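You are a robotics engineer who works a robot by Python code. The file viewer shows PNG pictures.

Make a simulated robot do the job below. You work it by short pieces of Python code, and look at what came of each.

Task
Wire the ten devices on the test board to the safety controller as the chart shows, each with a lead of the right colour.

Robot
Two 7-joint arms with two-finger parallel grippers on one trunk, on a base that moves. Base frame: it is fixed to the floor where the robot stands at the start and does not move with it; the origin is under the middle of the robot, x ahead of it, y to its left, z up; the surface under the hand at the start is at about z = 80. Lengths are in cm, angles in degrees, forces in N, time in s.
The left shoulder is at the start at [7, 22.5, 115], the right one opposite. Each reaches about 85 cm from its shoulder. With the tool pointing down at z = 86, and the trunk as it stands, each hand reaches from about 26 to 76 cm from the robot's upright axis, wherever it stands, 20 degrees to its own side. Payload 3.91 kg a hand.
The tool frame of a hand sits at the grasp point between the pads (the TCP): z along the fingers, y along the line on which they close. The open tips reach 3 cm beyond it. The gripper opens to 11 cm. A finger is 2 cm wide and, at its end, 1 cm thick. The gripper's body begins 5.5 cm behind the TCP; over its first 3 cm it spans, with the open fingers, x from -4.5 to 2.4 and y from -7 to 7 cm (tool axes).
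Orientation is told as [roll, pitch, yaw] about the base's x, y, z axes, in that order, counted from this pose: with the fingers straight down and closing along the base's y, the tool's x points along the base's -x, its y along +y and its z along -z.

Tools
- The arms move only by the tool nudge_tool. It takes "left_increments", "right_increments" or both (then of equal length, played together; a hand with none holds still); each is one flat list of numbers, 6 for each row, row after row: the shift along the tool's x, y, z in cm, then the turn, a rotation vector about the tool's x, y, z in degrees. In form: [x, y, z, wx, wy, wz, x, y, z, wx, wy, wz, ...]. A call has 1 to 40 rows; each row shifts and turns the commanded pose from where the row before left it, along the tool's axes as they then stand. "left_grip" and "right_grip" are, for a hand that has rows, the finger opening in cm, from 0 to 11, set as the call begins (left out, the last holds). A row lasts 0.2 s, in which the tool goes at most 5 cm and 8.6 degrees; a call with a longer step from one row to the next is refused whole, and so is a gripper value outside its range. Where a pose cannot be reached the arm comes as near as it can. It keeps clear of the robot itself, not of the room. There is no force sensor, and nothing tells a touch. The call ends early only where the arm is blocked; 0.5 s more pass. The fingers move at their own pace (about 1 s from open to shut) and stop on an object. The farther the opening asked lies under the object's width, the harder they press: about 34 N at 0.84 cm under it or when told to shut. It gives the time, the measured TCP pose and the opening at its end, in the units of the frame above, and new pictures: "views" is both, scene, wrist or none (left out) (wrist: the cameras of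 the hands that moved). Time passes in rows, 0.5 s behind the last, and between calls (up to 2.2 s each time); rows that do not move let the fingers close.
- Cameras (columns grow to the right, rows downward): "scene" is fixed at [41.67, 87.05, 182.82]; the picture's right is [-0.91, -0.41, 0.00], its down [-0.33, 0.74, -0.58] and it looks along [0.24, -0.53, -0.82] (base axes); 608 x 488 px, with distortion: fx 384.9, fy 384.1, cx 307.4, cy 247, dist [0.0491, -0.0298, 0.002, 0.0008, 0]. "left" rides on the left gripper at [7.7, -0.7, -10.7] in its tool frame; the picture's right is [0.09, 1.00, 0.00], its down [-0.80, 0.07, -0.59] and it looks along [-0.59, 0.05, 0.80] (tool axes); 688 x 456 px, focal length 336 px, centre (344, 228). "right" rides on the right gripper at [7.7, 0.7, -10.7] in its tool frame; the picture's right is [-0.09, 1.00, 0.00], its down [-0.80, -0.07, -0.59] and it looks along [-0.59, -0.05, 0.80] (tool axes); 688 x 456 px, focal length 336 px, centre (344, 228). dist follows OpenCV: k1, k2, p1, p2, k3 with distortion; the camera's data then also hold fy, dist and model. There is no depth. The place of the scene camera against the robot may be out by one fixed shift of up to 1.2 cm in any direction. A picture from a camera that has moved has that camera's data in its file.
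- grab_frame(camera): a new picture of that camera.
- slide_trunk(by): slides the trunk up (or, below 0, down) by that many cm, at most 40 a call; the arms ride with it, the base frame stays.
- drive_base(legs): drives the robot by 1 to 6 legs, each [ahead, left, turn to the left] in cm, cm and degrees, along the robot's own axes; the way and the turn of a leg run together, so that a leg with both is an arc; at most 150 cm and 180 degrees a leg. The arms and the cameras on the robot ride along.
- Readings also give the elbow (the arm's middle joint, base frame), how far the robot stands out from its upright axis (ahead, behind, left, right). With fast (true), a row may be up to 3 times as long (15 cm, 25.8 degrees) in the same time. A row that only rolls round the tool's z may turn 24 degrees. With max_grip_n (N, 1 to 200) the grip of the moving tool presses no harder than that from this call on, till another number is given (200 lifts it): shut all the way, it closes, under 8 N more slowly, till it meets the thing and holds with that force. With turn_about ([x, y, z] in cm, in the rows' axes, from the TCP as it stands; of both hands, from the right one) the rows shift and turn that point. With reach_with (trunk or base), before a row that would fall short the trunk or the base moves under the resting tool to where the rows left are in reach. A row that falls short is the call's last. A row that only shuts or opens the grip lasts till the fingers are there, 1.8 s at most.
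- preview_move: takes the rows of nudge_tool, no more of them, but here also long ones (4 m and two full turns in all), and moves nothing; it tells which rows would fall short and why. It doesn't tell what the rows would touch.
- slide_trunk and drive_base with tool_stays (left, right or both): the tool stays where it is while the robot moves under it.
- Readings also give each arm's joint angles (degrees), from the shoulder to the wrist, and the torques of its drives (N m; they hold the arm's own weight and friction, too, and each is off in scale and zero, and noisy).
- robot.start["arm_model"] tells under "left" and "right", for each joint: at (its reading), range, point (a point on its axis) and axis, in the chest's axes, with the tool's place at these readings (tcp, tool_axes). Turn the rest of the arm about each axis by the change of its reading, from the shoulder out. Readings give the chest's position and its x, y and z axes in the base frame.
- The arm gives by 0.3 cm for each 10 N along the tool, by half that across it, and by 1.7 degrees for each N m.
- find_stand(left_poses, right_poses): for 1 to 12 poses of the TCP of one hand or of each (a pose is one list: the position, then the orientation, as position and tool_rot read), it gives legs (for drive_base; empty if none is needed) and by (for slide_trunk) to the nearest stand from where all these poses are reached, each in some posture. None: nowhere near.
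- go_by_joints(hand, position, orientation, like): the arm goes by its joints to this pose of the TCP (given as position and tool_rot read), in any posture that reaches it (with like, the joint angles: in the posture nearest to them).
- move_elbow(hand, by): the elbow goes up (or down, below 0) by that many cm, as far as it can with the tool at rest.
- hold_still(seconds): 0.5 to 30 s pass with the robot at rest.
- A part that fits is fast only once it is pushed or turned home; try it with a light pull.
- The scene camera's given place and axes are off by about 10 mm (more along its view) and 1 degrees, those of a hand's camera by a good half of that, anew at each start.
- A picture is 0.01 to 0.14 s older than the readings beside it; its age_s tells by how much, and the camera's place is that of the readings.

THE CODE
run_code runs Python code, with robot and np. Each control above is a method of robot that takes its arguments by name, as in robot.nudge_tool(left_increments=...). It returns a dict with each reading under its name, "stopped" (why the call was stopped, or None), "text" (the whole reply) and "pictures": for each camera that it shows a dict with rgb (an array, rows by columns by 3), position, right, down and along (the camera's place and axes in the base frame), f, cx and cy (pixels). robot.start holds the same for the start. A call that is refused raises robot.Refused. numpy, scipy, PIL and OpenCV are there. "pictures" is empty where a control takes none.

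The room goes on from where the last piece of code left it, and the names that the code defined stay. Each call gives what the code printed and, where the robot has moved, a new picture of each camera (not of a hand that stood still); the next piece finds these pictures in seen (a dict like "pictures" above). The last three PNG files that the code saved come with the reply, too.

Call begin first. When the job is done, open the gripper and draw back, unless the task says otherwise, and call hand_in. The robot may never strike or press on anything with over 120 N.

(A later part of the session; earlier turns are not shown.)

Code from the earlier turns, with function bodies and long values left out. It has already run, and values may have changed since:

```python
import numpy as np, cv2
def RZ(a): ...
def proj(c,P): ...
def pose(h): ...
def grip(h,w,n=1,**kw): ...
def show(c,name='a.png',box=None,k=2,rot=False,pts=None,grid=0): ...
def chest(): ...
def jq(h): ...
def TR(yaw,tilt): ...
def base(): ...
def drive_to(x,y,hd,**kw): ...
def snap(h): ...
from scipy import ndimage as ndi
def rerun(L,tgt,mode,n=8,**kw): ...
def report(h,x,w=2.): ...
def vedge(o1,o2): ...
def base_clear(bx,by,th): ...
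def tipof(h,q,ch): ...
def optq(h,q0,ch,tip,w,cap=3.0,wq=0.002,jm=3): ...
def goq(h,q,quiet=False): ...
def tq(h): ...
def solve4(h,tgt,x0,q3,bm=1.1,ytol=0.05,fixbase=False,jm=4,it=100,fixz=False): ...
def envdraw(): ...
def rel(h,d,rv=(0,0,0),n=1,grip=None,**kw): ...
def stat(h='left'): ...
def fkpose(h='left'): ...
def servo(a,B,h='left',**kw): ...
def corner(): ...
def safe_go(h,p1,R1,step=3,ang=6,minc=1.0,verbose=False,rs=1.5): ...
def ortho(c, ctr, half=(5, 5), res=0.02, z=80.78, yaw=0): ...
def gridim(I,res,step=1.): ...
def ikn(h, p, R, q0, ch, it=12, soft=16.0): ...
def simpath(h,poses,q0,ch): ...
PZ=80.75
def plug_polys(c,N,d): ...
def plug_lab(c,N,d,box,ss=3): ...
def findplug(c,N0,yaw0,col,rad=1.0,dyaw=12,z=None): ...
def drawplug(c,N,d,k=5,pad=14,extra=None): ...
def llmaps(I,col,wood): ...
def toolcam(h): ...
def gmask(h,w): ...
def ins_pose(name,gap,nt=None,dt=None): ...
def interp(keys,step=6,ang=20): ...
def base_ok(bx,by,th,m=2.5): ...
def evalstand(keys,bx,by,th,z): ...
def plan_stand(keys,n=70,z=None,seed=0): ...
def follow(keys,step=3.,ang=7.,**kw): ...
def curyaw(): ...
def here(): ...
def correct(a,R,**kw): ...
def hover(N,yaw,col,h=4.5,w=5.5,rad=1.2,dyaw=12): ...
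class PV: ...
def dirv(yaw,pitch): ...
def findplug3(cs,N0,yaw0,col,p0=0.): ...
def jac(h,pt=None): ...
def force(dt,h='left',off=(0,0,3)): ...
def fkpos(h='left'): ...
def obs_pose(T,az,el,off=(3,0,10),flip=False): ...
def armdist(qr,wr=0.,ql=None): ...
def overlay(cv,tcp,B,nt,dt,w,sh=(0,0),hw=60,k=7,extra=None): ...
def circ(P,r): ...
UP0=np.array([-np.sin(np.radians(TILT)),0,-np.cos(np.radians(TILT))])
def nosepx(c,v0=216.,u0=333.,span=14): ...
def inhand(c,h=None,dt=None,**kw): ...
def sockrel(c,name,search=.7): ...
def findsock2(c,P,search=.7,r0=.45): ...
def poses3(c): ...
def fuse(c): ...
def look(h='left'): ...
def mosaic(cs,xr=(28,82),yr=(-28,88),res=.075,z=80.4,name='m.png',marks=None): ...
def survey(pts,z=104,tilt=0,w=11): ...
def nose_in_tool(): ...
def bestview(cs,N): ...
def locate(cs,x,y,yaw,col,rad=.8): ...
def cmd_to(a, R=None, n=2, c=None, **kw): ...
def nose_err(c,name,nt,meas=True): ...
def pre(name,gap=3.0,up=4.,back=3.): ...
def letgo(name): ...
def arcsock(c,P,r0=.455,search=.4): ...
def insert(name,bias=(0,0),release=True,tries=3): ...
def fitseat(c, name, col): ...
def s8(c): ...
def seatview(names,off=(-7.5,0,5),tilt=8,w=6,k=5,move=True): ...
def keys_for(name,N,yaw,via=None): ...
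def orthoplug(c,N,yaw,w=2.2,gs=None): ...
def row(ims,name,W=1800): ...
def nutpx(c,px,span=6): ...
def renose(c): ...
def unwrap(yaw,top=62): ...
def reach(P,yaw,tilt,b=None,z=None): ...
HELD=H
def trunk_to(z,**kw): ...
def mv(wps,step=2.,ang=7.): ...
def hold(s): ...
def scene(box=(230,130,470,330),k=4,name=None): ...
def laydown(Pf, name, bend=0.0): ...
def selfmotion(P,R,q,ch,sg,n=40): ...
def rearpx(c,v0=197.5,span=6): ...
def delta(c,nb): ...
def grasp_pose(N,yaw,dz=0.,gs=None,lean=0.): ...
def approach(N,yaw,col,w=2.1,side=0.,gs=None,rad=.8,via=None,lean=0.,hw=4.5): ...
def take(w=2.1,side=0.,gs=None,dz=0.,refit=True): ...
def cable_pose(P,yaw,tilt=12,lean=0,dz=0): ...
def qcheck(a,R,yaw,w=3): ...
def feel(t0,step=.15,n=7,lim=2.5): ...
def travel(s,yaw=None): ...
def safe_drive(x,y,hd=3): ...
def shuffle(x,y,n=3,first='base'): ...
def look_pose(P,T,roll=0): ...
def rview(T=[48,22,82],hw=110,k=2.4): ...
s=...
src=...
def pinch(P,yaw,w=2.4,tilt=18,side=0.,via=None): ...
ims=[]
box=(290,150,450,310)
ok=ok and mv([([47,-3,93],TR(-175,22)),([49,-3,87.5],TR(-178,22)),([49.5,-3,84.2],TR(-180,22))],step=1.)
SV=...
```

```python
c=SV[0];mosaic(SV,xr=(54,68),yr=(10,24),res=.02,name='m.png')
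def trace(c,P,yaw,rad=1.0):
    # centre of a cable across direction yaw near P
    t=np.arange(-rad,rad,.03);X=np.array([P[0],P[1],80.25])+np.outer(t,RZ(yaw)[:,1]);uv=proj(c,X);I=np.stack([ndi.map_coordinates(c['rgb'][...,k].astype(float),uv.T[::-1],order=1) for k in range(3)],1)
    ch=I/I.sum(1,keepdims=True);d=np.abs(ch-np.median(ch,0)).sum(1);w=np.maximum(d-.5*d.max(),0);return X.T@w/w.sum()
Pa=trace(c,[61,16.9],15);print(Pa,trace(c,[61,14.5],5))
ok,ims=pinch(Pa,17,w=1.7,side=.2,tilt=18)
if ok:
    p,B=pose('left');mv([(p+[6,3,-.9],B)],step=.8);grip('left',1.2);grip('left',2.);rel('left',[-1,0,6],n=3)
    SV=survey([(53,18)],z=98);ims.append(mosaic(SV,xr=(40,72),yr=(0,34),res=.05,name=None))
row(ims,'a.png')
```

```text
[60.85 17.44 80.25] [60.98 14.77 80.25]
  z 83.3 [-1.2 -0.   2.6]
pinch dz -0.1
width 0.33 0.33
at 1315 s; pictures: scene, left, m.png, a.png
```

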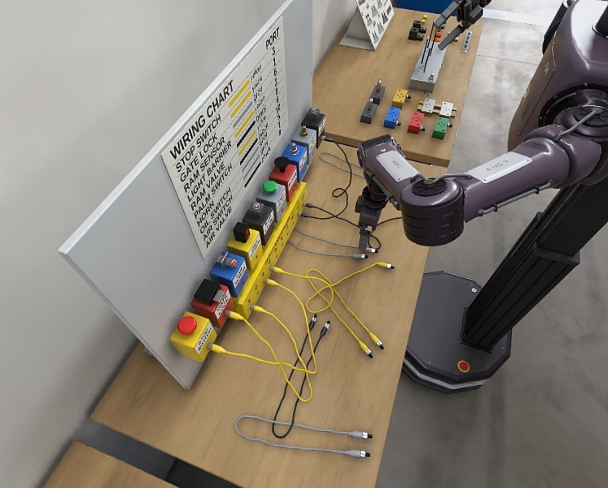

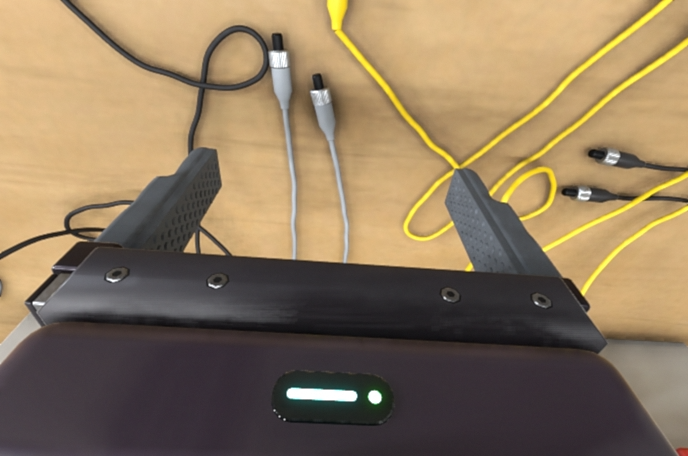

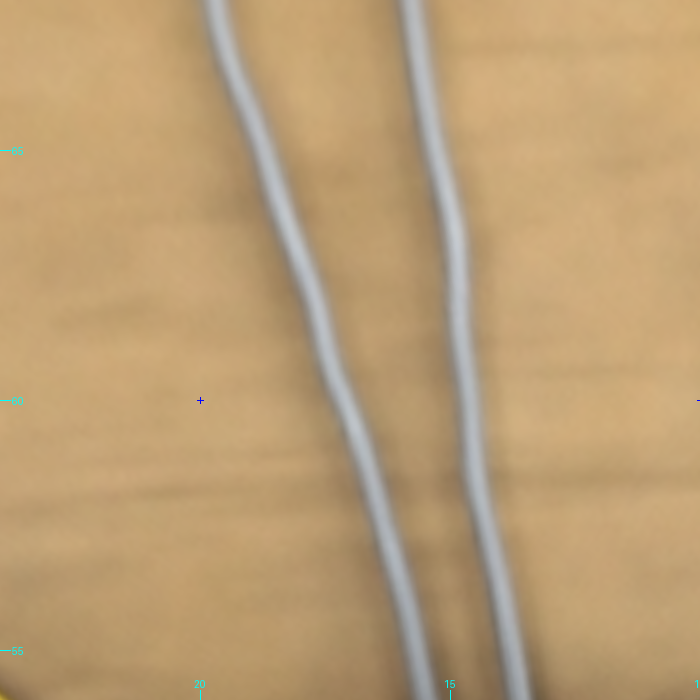

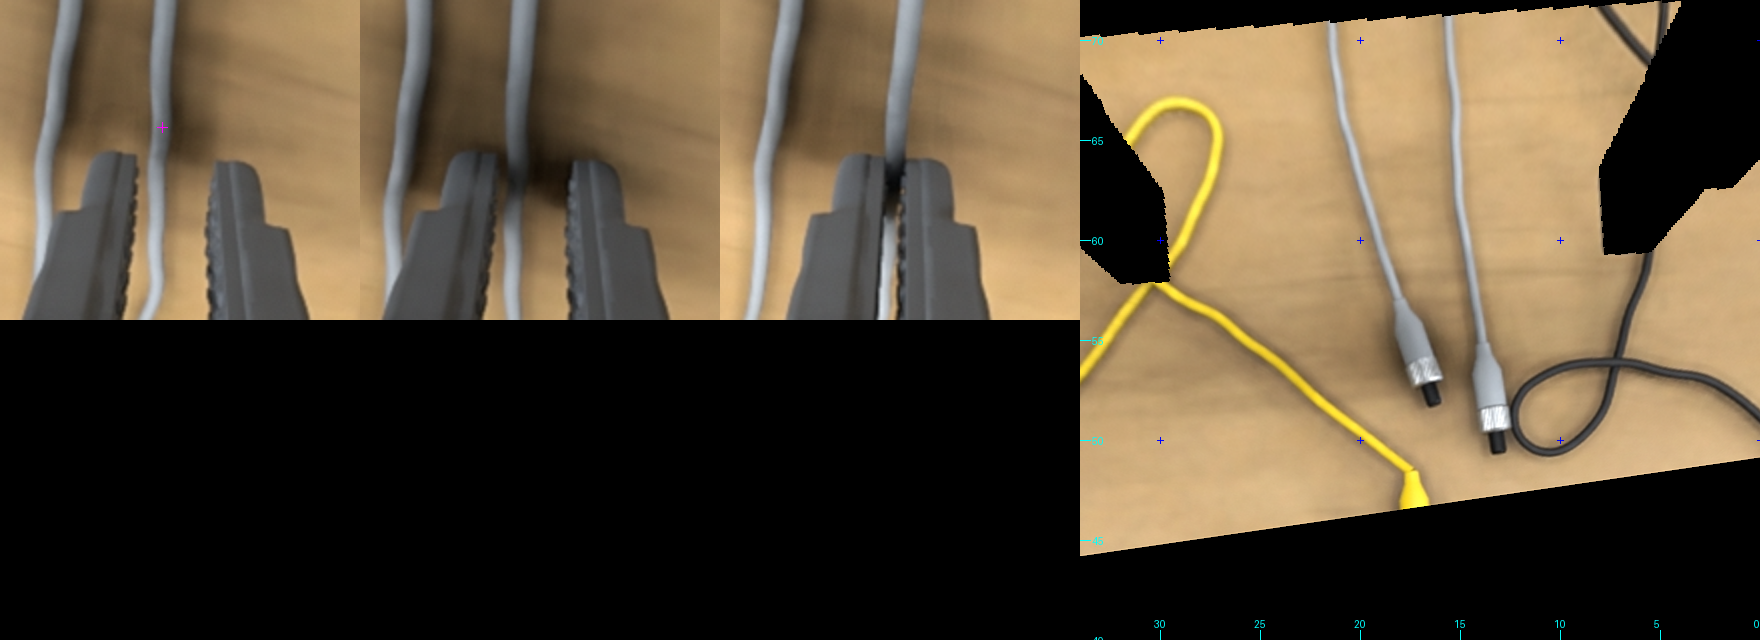

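```python
N,yw,_=locate(SV,51.9,16.3,-161,'G');s=plan_stand(keys_for('P7',N,yw,via=[([62,22,104],-60)]));print(s)
travel(s);box=(270,170,430,320)
ok=approach(N,yw,'G') and HELD['s']>.8 and take();ims=HELD['ims']
if ok:
    p,y=here();ok=follow([(p,y),(p+[3,2,16],y+20),([64,22,104],-40),([66,21,100],3)],step=2);ims.append(scene(box,2.2))
if ok and pre('P7'): print(jq('left'));print(insert('P7'));ims+=HELD['ims'][1:]
row(ims,'a.png')
```

```text
G [51.78 16.3  80.75] -160.9 1.6
[ 16.3   14.15  -4.35   3.1  137.79]
plug [52.18 16.15 80.75] -160.5 score 1.67 [(8.1, 'cam', 'dev')]
refit [-0.04 -0.01  0.  ] -0.0 1.68
down: dz -0.04 F [ 0.1 -0.   0. ]
width 1.35 1.35 h -2.77 nose [-2.89  0.15  4.16] [332.7 219.3] 130
[ 63.5  37.2 -98.8  73.  -39.5 -24.1 117.6]
e1 [ 3.05  0.11 -0.12] True pitch -1.1
e2 [ 2.03 -0.    0.  ] True -1.1
e3 [0.7  0.12 0.09] (np.float64(0.004), 60)
 touch [-5.6 -0.1 -3.1] -0.21
 half [-10.   -1.4  -2.7] -0.14
 blocked, hole at [ 0.   -0.06  0.26]
e2 [ 1.91 -0.07 -0.04] True -1.2
e3 [ 0.63 -0.01 -0.14] (np.float64(0.005), 60)
 touch [-2.  -0.2 -1.7] 0.14
 half [-6.  -0.9 -0.7] 0.43
 home [-14.8  -1.7  -2.7] 0.87
 slack [-5.4 -0.4 -2.7] 0.94
 pull [ 2.9  0.4 -5.4] 0.98
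 press [-13.3  -1.5  -5.4] 1.04 rest [-1.9  0.3 -1.1] 1.07 OK
True
at 1354 s; pictures: scene, left, a.png
```

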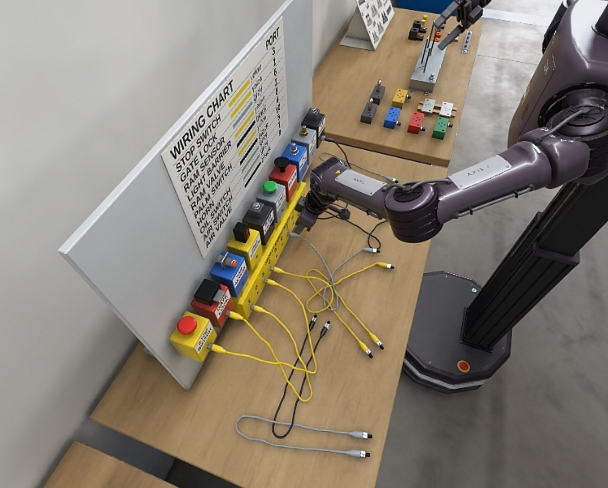

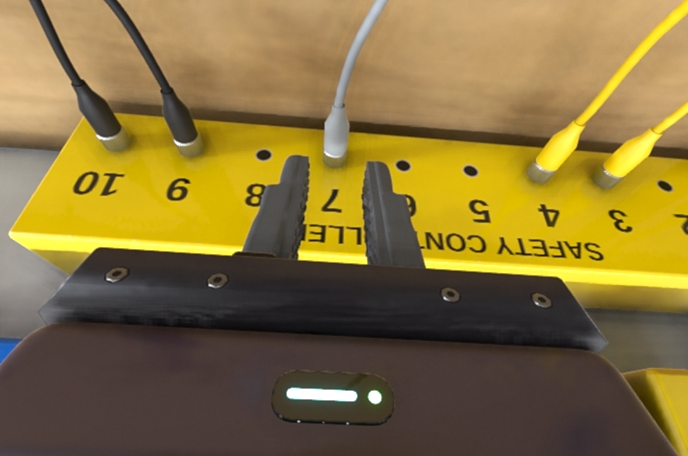

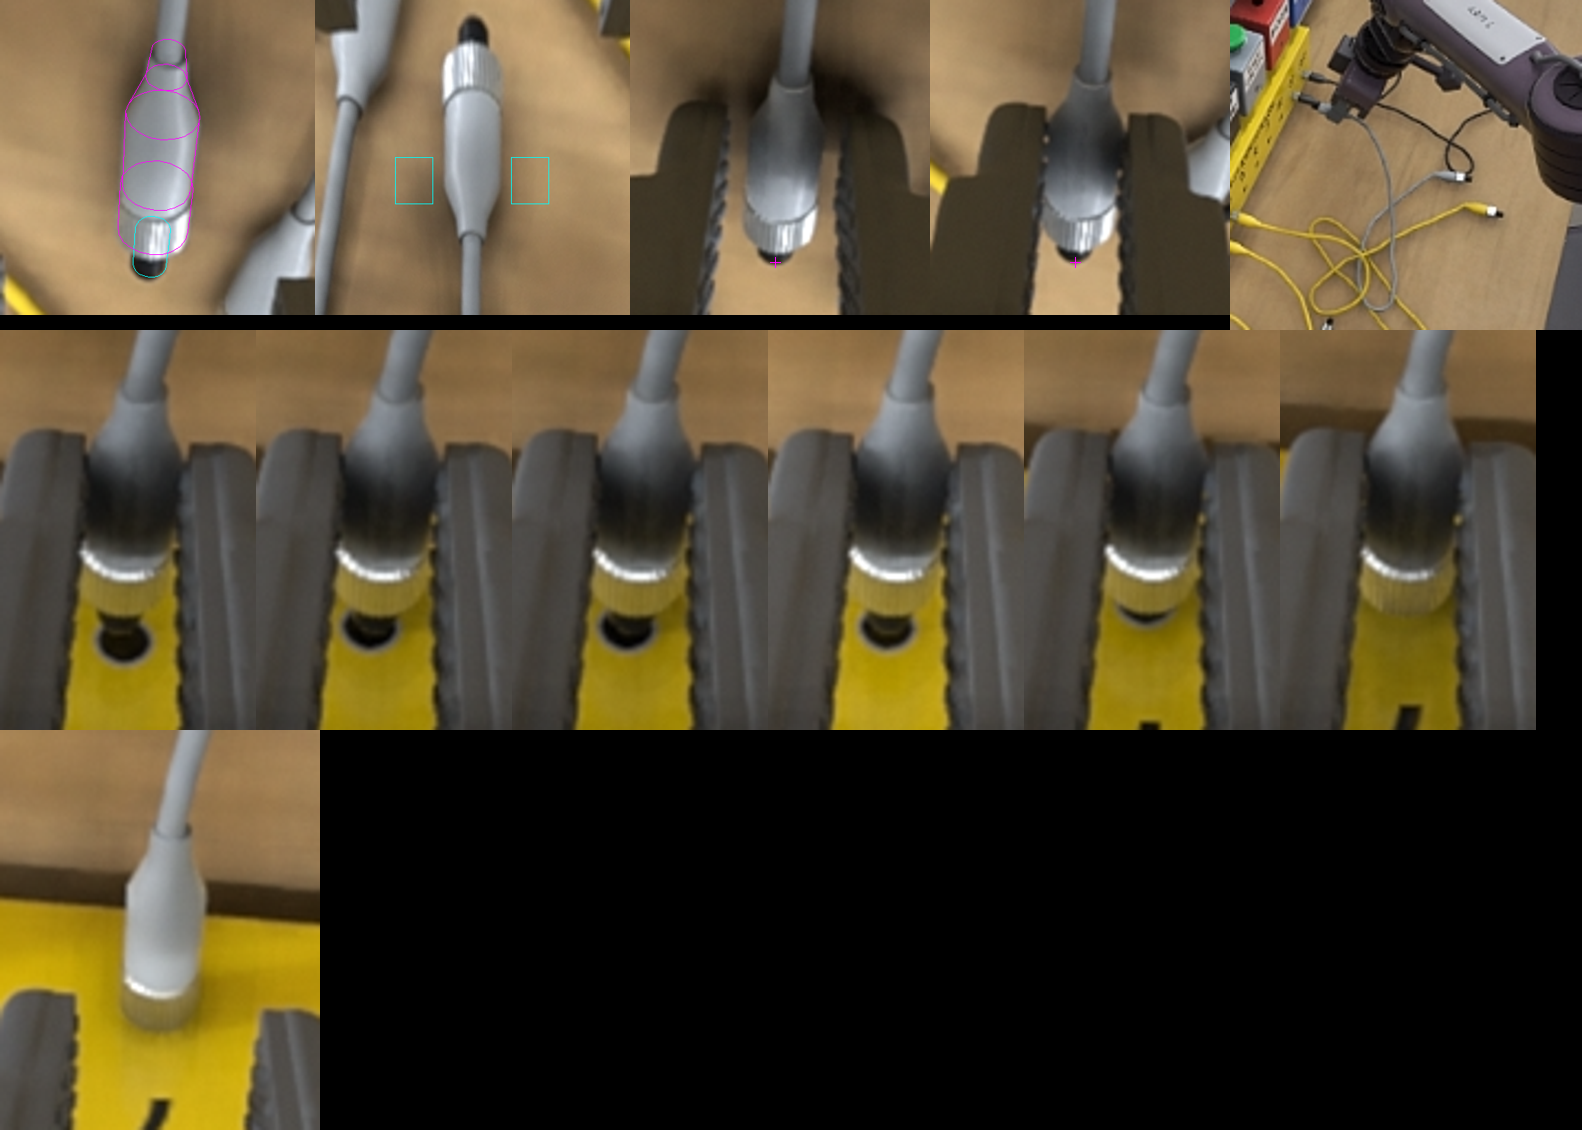

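```python
s=open('lib27.py').read().replace("h=(80.7-z","h=(80.62-z");open('lib27.py','w').write(s);exec(s)
p,y=here();follow([(p,y),(p+[-7,-2,11],3)])
SV=survey([(50,12),(43,4)],z=100);mosaic(SV,xr=(32,72),yr=(-24,44),res=.05)
```

```text
skip 43 4 left hand would fall short: row 2, 3 (row 2: joint 5, 7 at its end (1 is at the shoulder); short by 1.1 cm and 0.0 degrees; another posture of the arm
at 1357 s; pictures: scene, left, m.png
```

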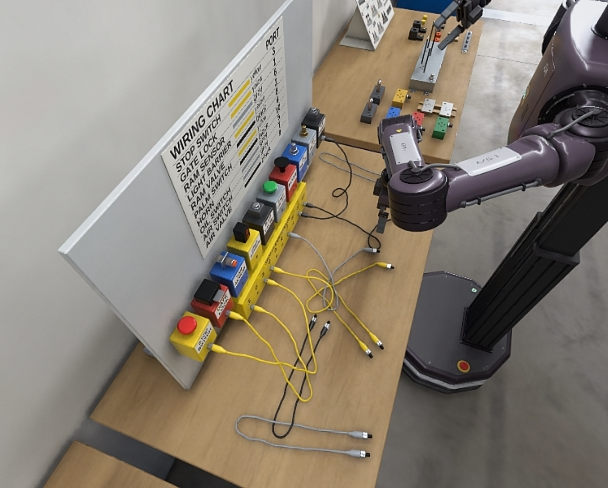

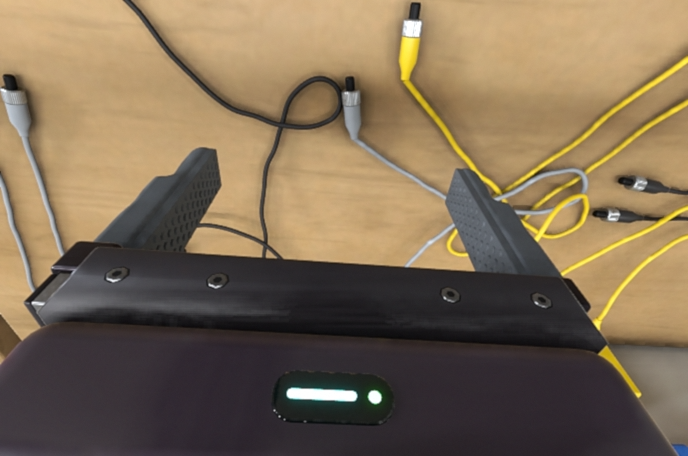

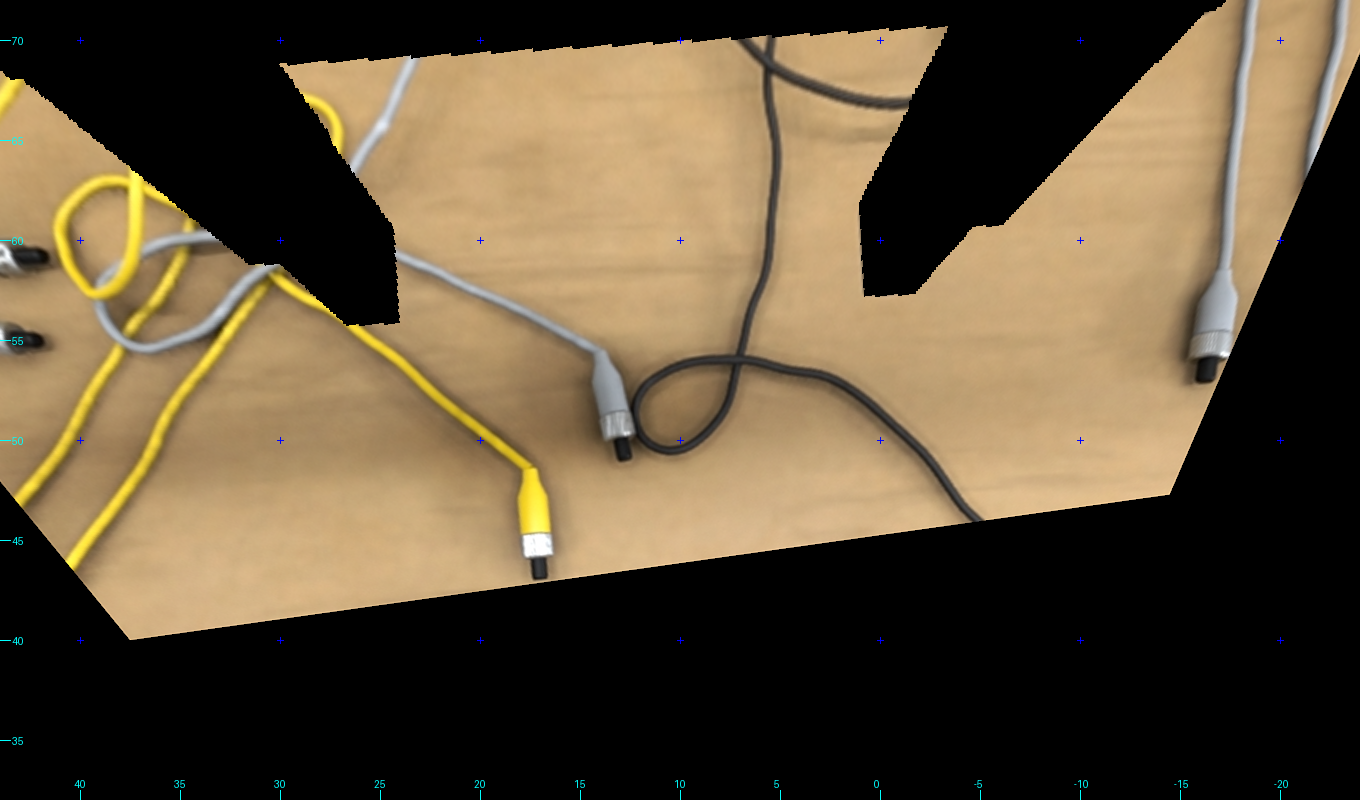

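```python
N,yw,_=locate(SV,49.1,12.8,-167,'G');s=plan_stand(keys_for('D9',N,yw,via=[([58,6,108],-60)]));print(s)
travel(s);approach(N,yw,'G',w=2.0,gs=4.6);row([show(HELD['c'],None,box=(230,40,450,220),k=3),orthoplug(HELD['c'],HELD['N'],HELD['yaw'],2.0,4.6)],'a.png')
```

```text
G [49.06 12.77 80.75] -167.0 1.63
[ 13.06  14.15  -4.35   3.1  137.62]
plug [49.22 12.59 80.75] -165.3 score 1.66 [(8.9, 'cam', 'dev')]
at 1365 s; pictures: scene, left, a.png
```

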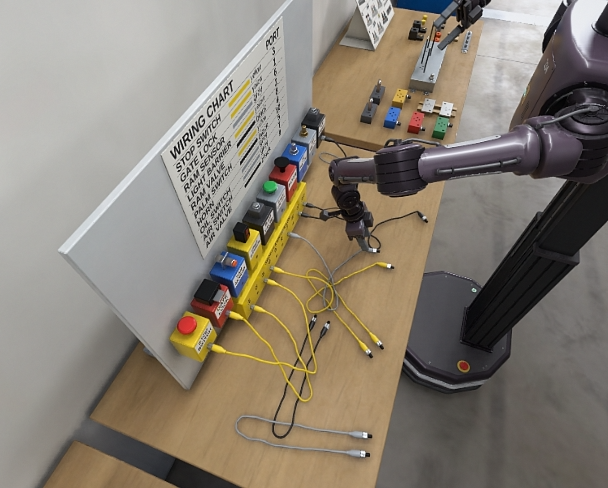

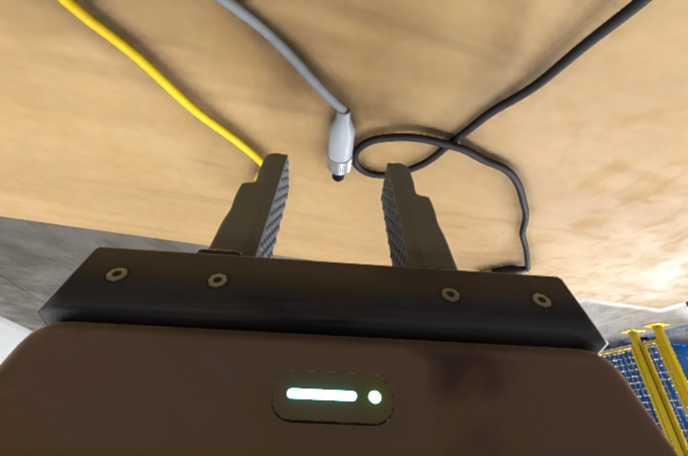

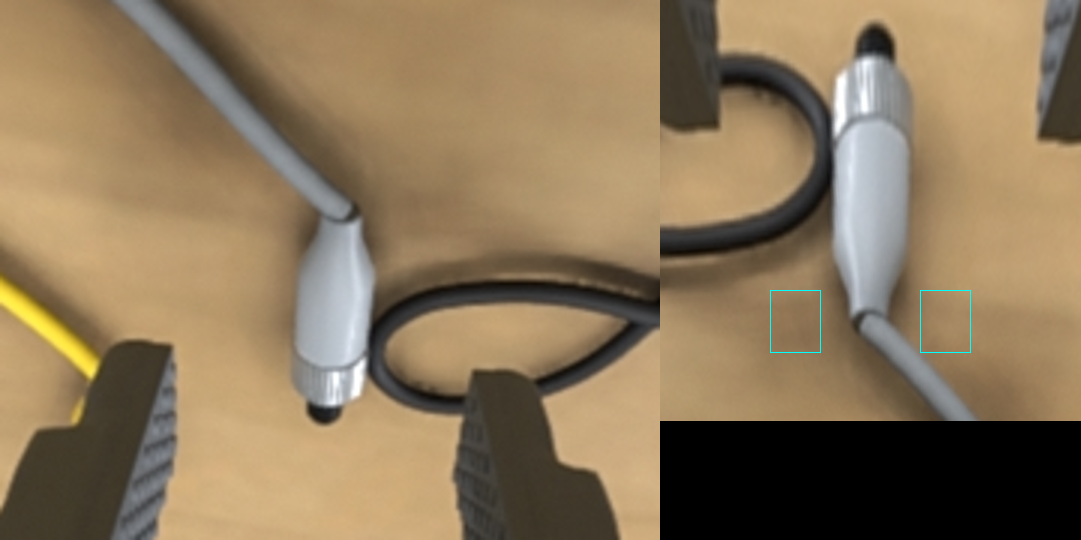

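```python
N,yw=HELD['N'],HELD['yaw'];a,R=grasp_pose(N,yw,1.8,4.6);cmd_to(a,R,n=3,grip=2.0);t0=tq('left');cmd_to(grasp_pose(N,yw,.08,4.6)[0],None,n=3)
c=look();ims=[show(c,None,box=(250,90,430,250),k=3)];print(force(tq('left')-t0))
rel('left',RZ(yw)[:,0]*2.2,n=5);rel('left',RZ(yw)[:,0]*-.6,n=2);c=look();N2,y2,s=findplug(c,N,yw,'G',.4,0);print(force(tq('left')-t0),RZ(yw).T@(N2-N),y2-yw,s,nosepx(c),c['tcp'])
ims+=[show(c,None,box=(250,90,430,250),k=3),drawplug(c,N2,RZ(y2)[:,0])];row(ims,'a.png')
```

```text
[0.43 0.06 1.07]
[0.99 0.49 0.94] [-0.14 -0.19  0.  ] -5.819739074982522 1.4309747174382905 (array([329.39, 216.21]), np.float64(39.51947058823367)) [53.29 13.76 83.52]
at 1369 s; pictures: scene, left, a.png
```

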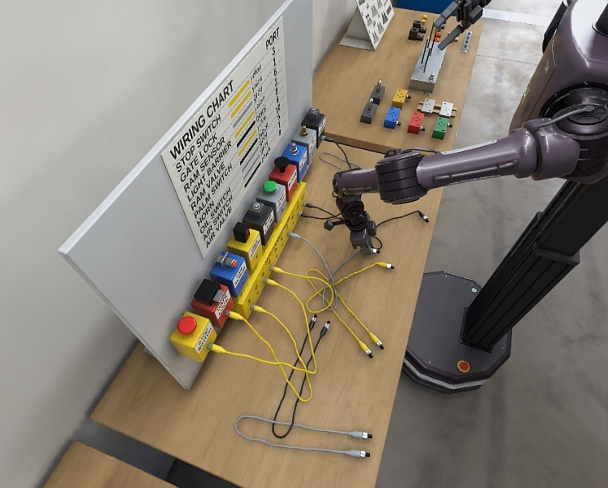

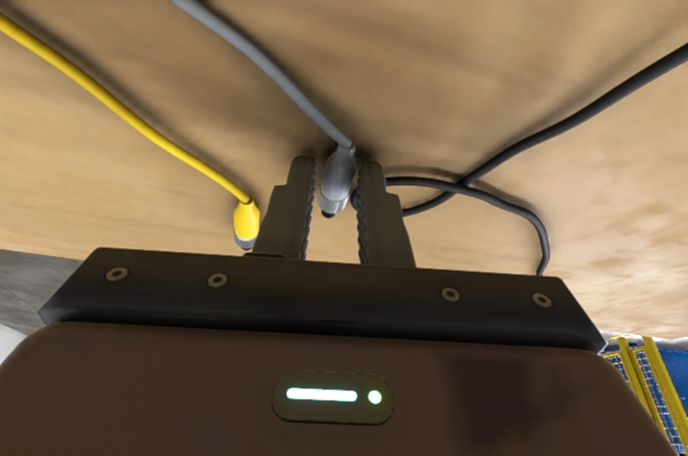

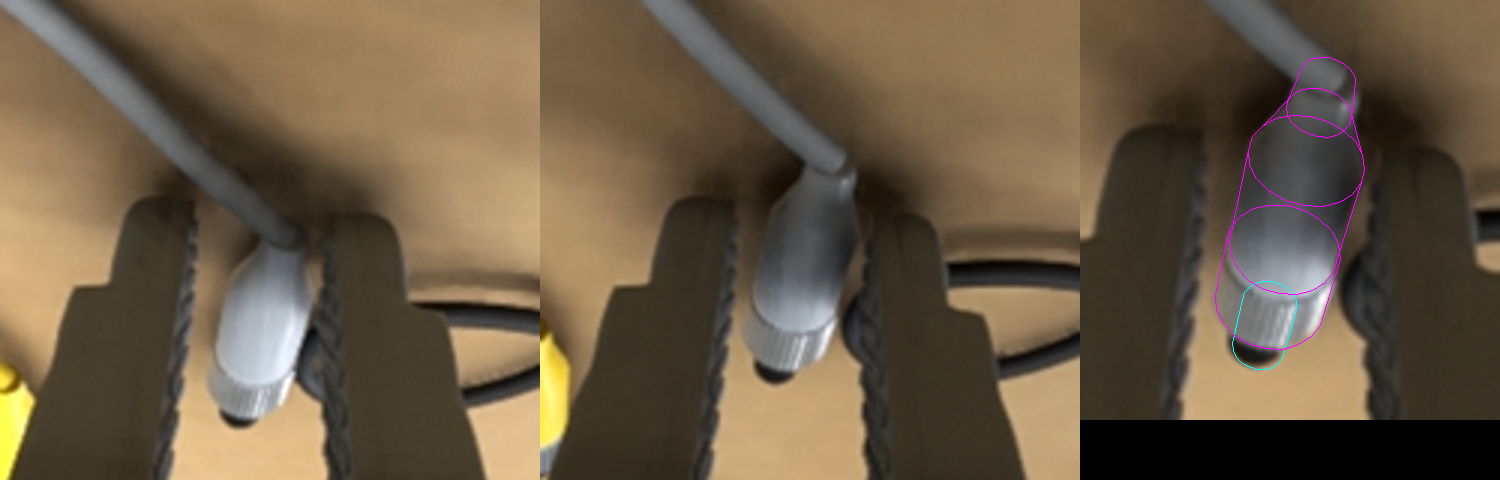

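```python
src='''
def close_up():
    c1=look();wd=grip('left',0);c2=look();z=(c1['tcp'][2]+c2['tcp'][2])/2;B=c2['B']
    rel('left',[0,0,3],n=2);c3=look();h=(80.62-z-.15*B[2,1])/(B@UP0)[2];nt,px,s=inhand(c3,h)
    if abs(px[0]-333+(px[1]-216)*.08)>.9: px[0]=333-(px[1]-216)*.08;nt[1]=.15
    print('width',wd,c3['w'],'h',round(h,2),'nose',nt.round(2),px.round(1),round(s))
    HELD.update(h=h,nt=nt,px=px,vn=nutpx(c3,px)[0],c3=c3);HELD['ims']=[show(c_,None,box=(255,105,415,251),k=3,pts=[px]) for c_ in(c2,c3)]
    return 1.2<c3['w']<1.5
'''
open('lib33.py','w').write(src);exec(src)
print(close_up());row(HELD['ims'],'a.png')
```

```text
width 1.34 1.34 h -2.88 nose [-2.79  0.15  4.24] [332.9 217.1] 161
True
at 1371 s; pictures: scene, left, a.png
```

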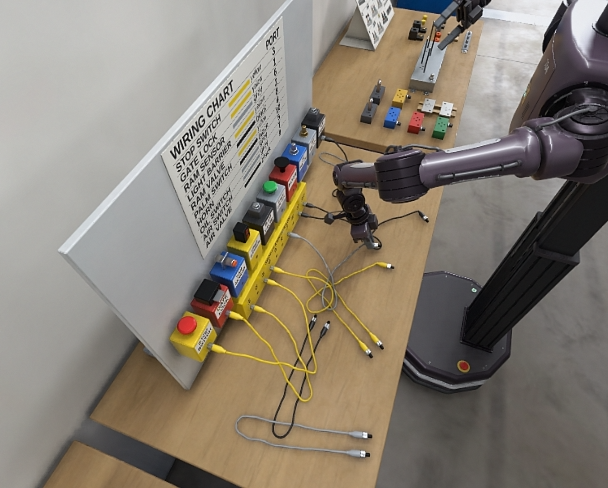

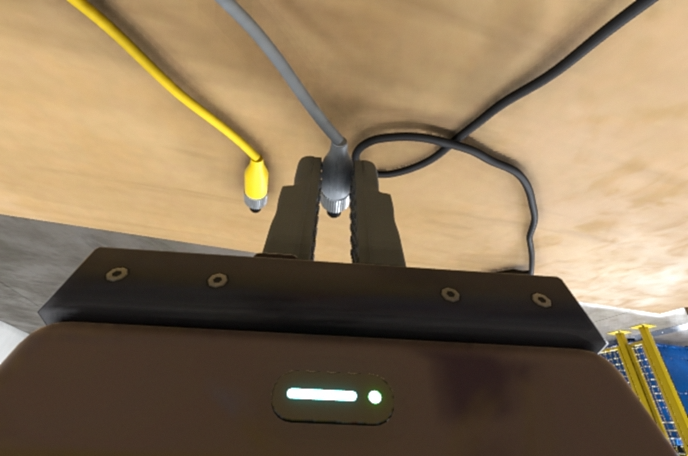

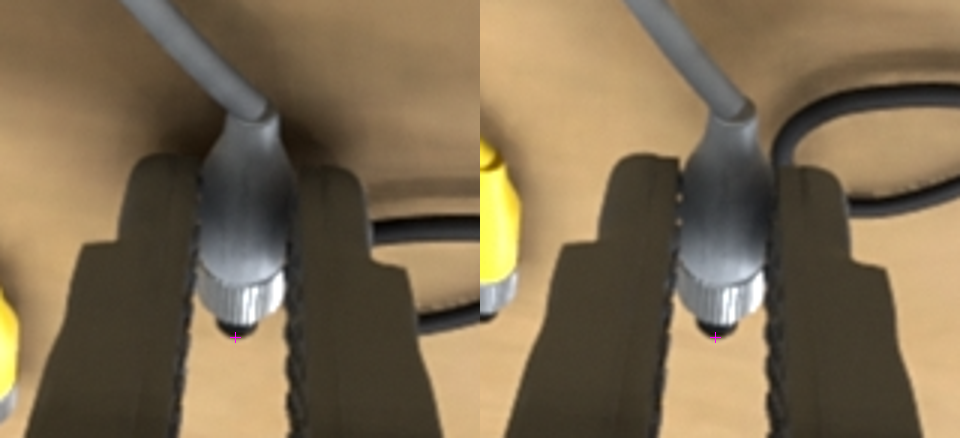

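```python
p,y=here();ims=[];box=(270,150,430,330)
ok=follow([(p,y),(p+[2,2,18],y+30),([58,10,112],-60),([62,2,110],3)],step=2);ims.append(scene(box,2.2))
if ok and pre('D9',up=2,back=4): print(jq('left'));print(insert('D9'));ims+=HELD['ims'][1:]
row(ims,'a.png')
```

```text
[  85.7    6.  -105.8   71.8  -63.8  -19.4  155.2]
e1 [ 3.03  0.05 -0.14] True pitch -0.2
e2 [ 2.   -0.05  0.05] True -0.1
e3 [0.66 0.01 0.05] (np.float64(0.007), 60)
 touch [-3.  -0.2  0.9] 0.15
 half [-7.5  0.9  3. ] 0.53
 home [-19.2   0.2   1.3] 1.11
 slack [-3.   0.8  1.1] 1.02
 pull [ 4.7 -0.4 -1.1] 1.05
 press [-18.7  -0.1   2.4] 0.94 rest [ 1.4 -1.  -0.5] 1.03 OK
True
at 1394 s; pictures: scene, left, a.png
```

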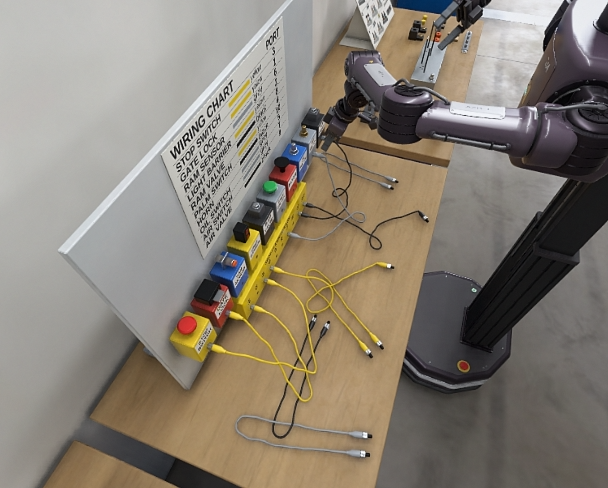

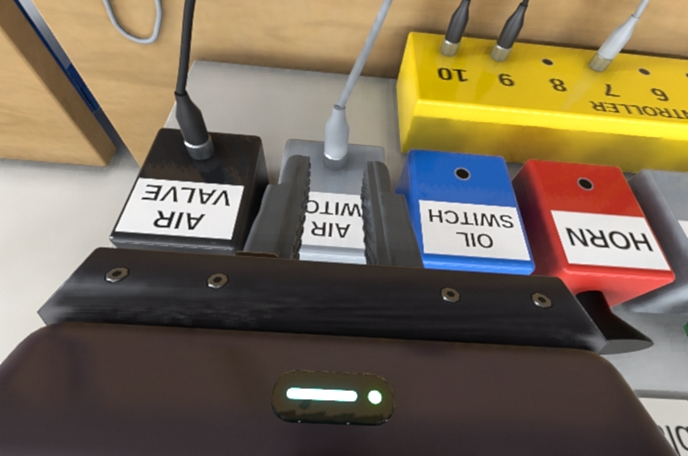

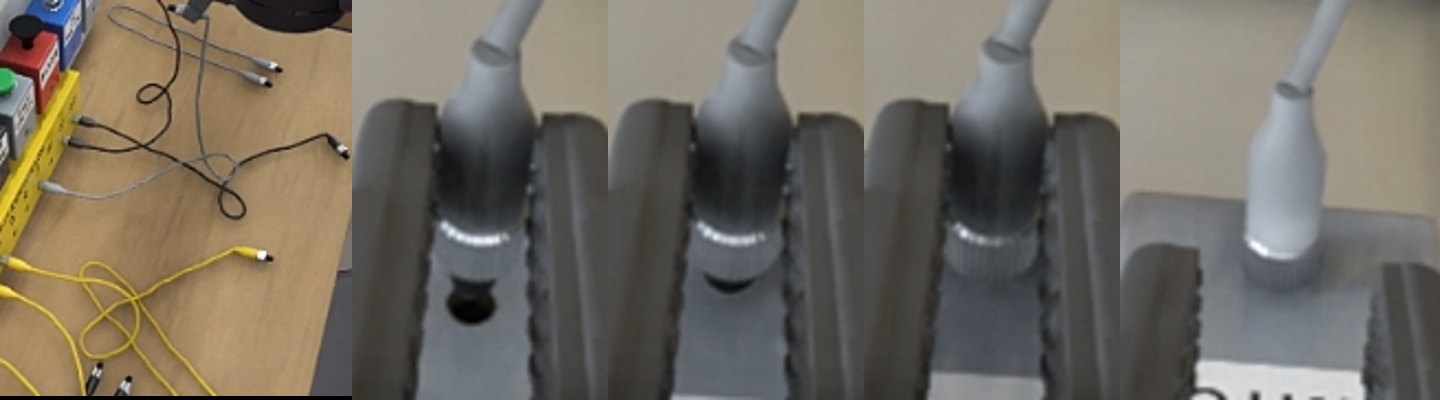

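```python
p,y=here();follow([(p,y),(p+[-8,4,2],3)])
travel([0,1,50,3,143]);print(jq('left'))
SV=survey([(42,68),(54,68)],z=106);mosaic(SV,xr=(30,72),yr=(36,88),res=.055)
```

```text
base [ 1.76 49.1   2.7 ]
[  93.7   64.8 -106.   132.9  -70.1  -27.7  154.5]
at 1405 s; pictures: scene, right, left, m.png
```

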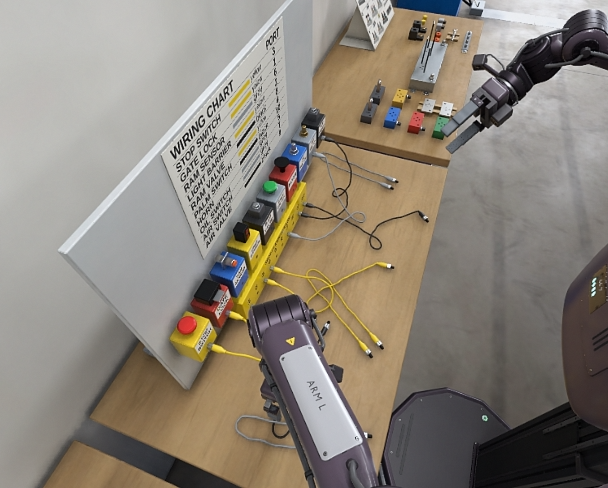

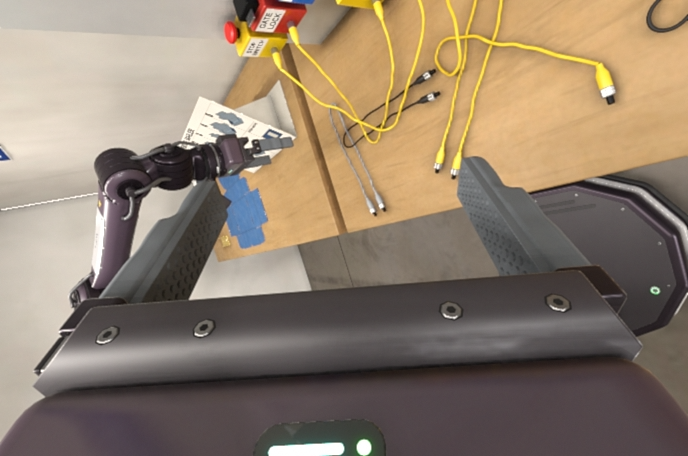

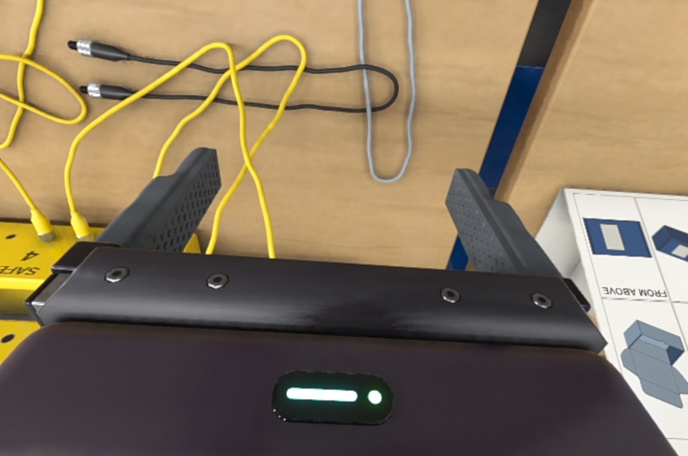

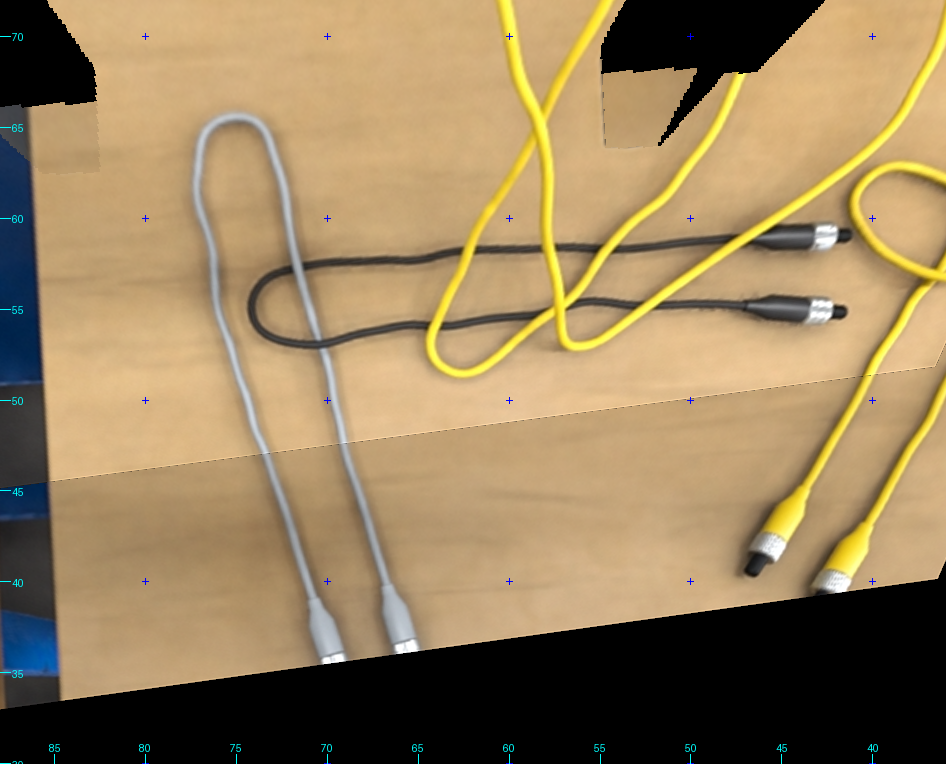

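```python
ok=approach(np.array([34.2,69.3,PZ]),-164,'G') and HELD['s']>.8 and take();ims=HELD['ims']
def rview(T=[48,22,82],hw=110,k=2.4):
    cr=look('right');u=proj(cr,T);return show(cr,None,box=(u[0]-hw,u[1]-hw*.75,u[0]+hw,u[1]+hw*.75),k=k)
if ok:
    p,y=here();ok=follow([(p,y),(p+[6,3,14],y),([58,76,116],-70),([62,76,126],3)],step=1.5);ims.append(rview([52,68,84]))
if ok:
    for P,tl in(([63,76,139],26),([65,75,145],32),([66,74,150],32)):
        ok=ok and mv([(P,TR(3,tl))],step=.8);hold(1);ims.append(rview([52,68,84]))
row(ims,'a.png')
```

```text
plug [34.14 68.92 80.75] -161.4 score 1.68 [(11.5, 'body', 'table')]
refit [-0.11  0.07  0.  ] 0.1 1.67
down: dz 0.16 F [0.3 0.2 0.9]
width 1.34 1.34 h -3.01 nose [-3.98  0.13  4.85] [331.5 227.5] 0
at 1440 s; pictures: scene, left, a.png
```

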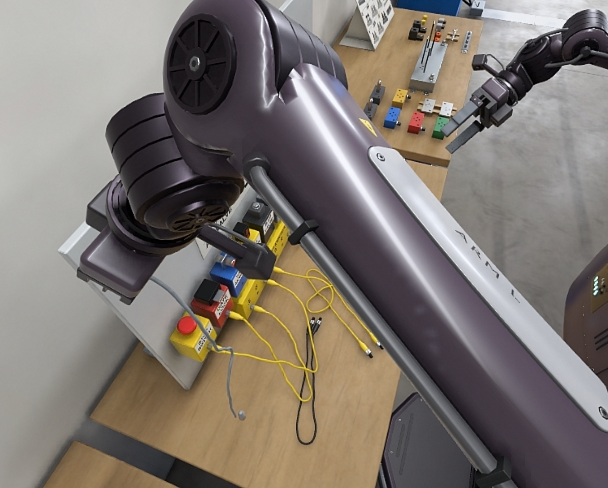

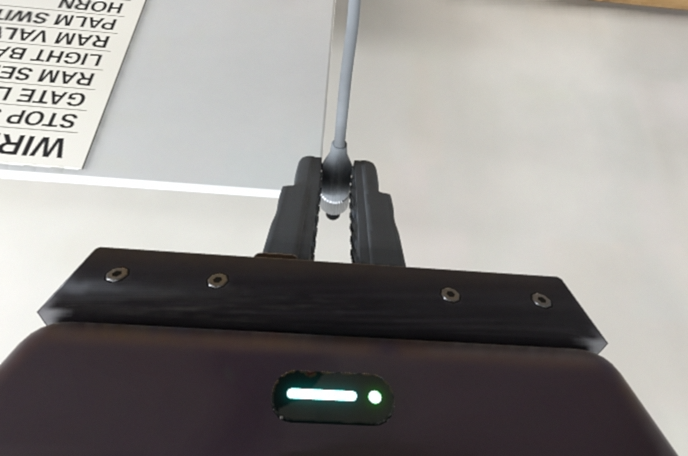

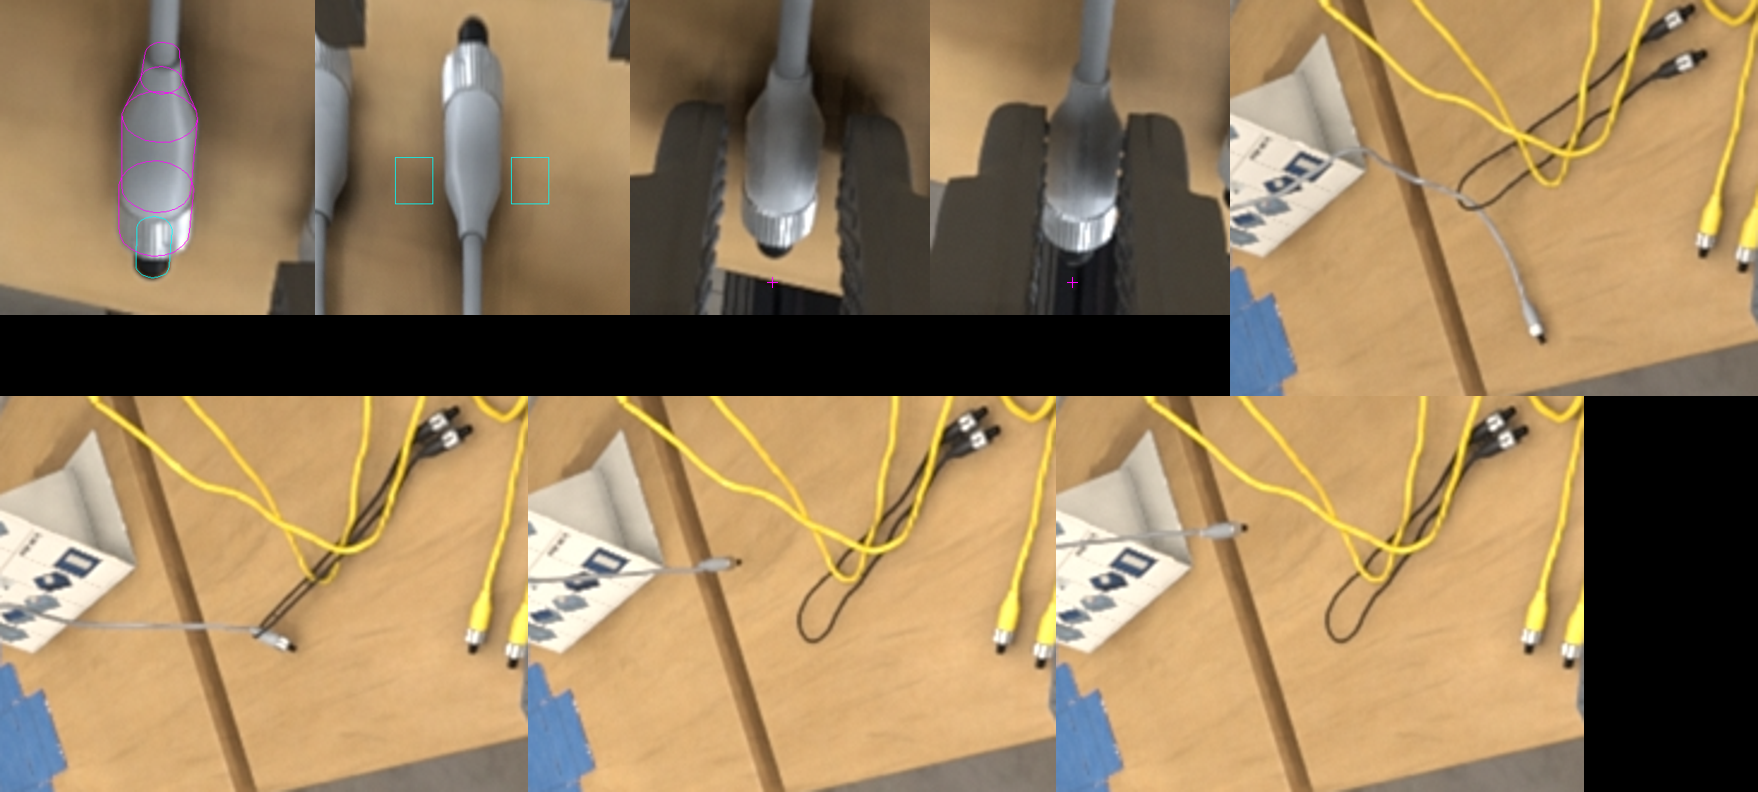

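```python
def remeasure(h=None):
    c=look();h=HELD['h'] if h is None else h;nt,px,s=inhand(c,h);HELD.update(h=h,nt=nt,px=px,vn=nutpx(c,px)[0]);print(nt,px,s,c['w']);return show(c,None,box=(275,115,395,241),k=3,pts=[px])
ims=[remeasure(-2.95)];box=(270,170,470,370)
drive_to(-8,50,3);drive_to(-8,8,3);print(pose('left')[0]);hold(6)
ok=mv([([56,33,149],TR(3,32)),([57,33,140],TR(3,28))],step=1.);ims.append(scene(box,2.2))
drive_to(1,9,3);ok=ok and mv([([68,33,135],TR(3,24))],step=1.);ims.append(scene(box,2.2))
print(ok,jq('left'));row(ims,'a.png')
```

```text
[-3.07  0.11  4.42] [332.03 219.25] 145.7225647058824 1.34
base [-8.4  50.41  2.9 ]
base [-8.11  7.77  2.8 ]
[ 56.43  33.44 150.01]
base [0.83 9.34 2.7 ]
True [ 124.3   25.1 -121.    68.3  -68.    18.   134.5]
at 1461 s; pictures: scene, right, left, a.png
```

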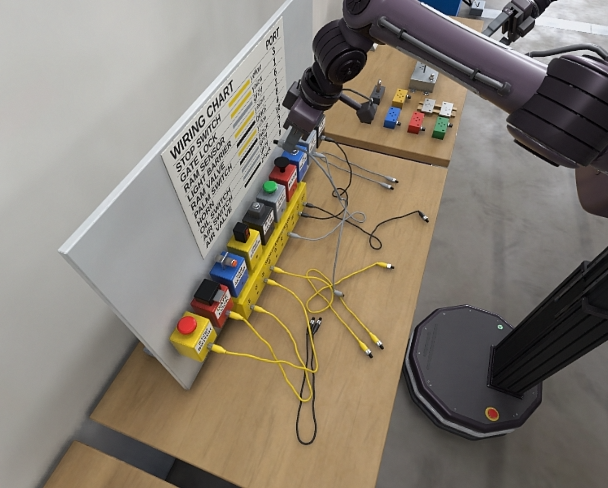

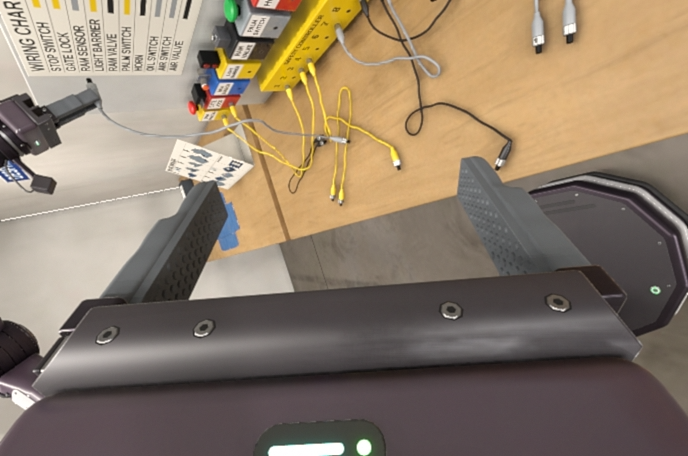

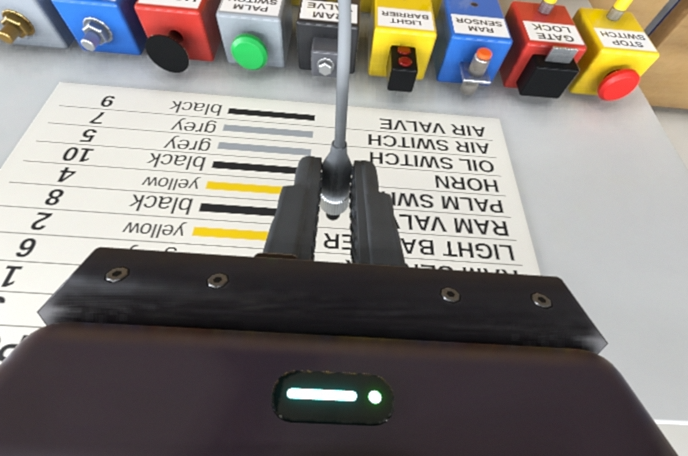

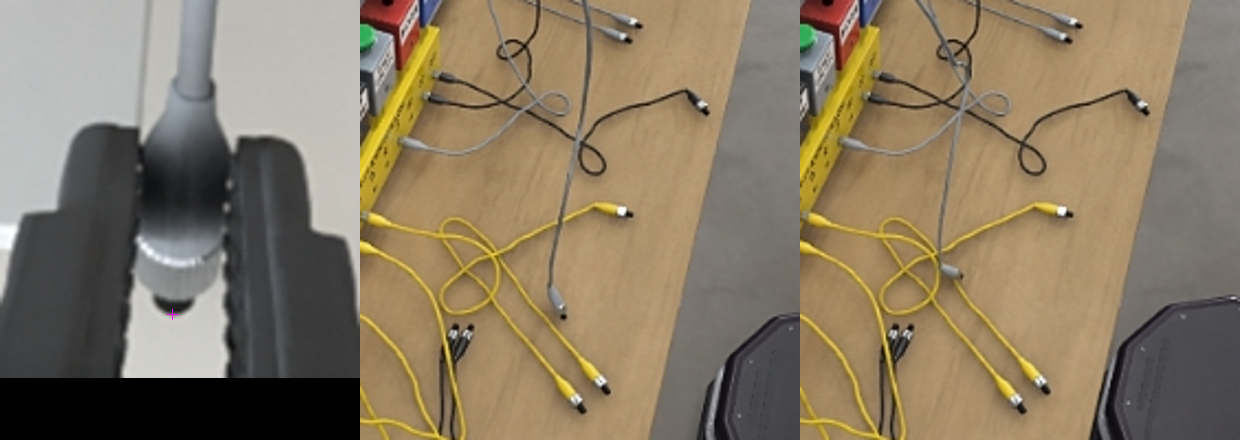

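```python
ims=[]
ok=mv([([66,31,143],TR(3,30))],step=1.);drive_to(-16,7,3);hold(8);p=pose('left')[0];print(p)
ok=ok and mv([([48.5,29,137],TR(3,26)),([54,29,131.5],TR(3,22)),([58,29.5,130],TR(3,22))],step=.8);ims.append(scene(box,2.2))
drive_to(-9,8,3);ok=ok and mv([([66,30,125],TR(3,22))],step=1.);ims.append(scene(box,2.2));print(jq('left'))
row(ims,'a.png')
```

```text
base [-16.01   6.91   2.6 ]
[ 49.36  28.92 143.21]
base [-8.57  8.24  2.7 ]
left at [ 65.69  29.73 125.22] [-0.2, -22.1, 3.3] err [-0.31 -0.27  0.22] 0.3 w 1.34
[ 106.1    7.4 -125.9   35.7  -61.4   24.8  127.3]
at 1486 s; pictures: scene, right, left, a.png
```

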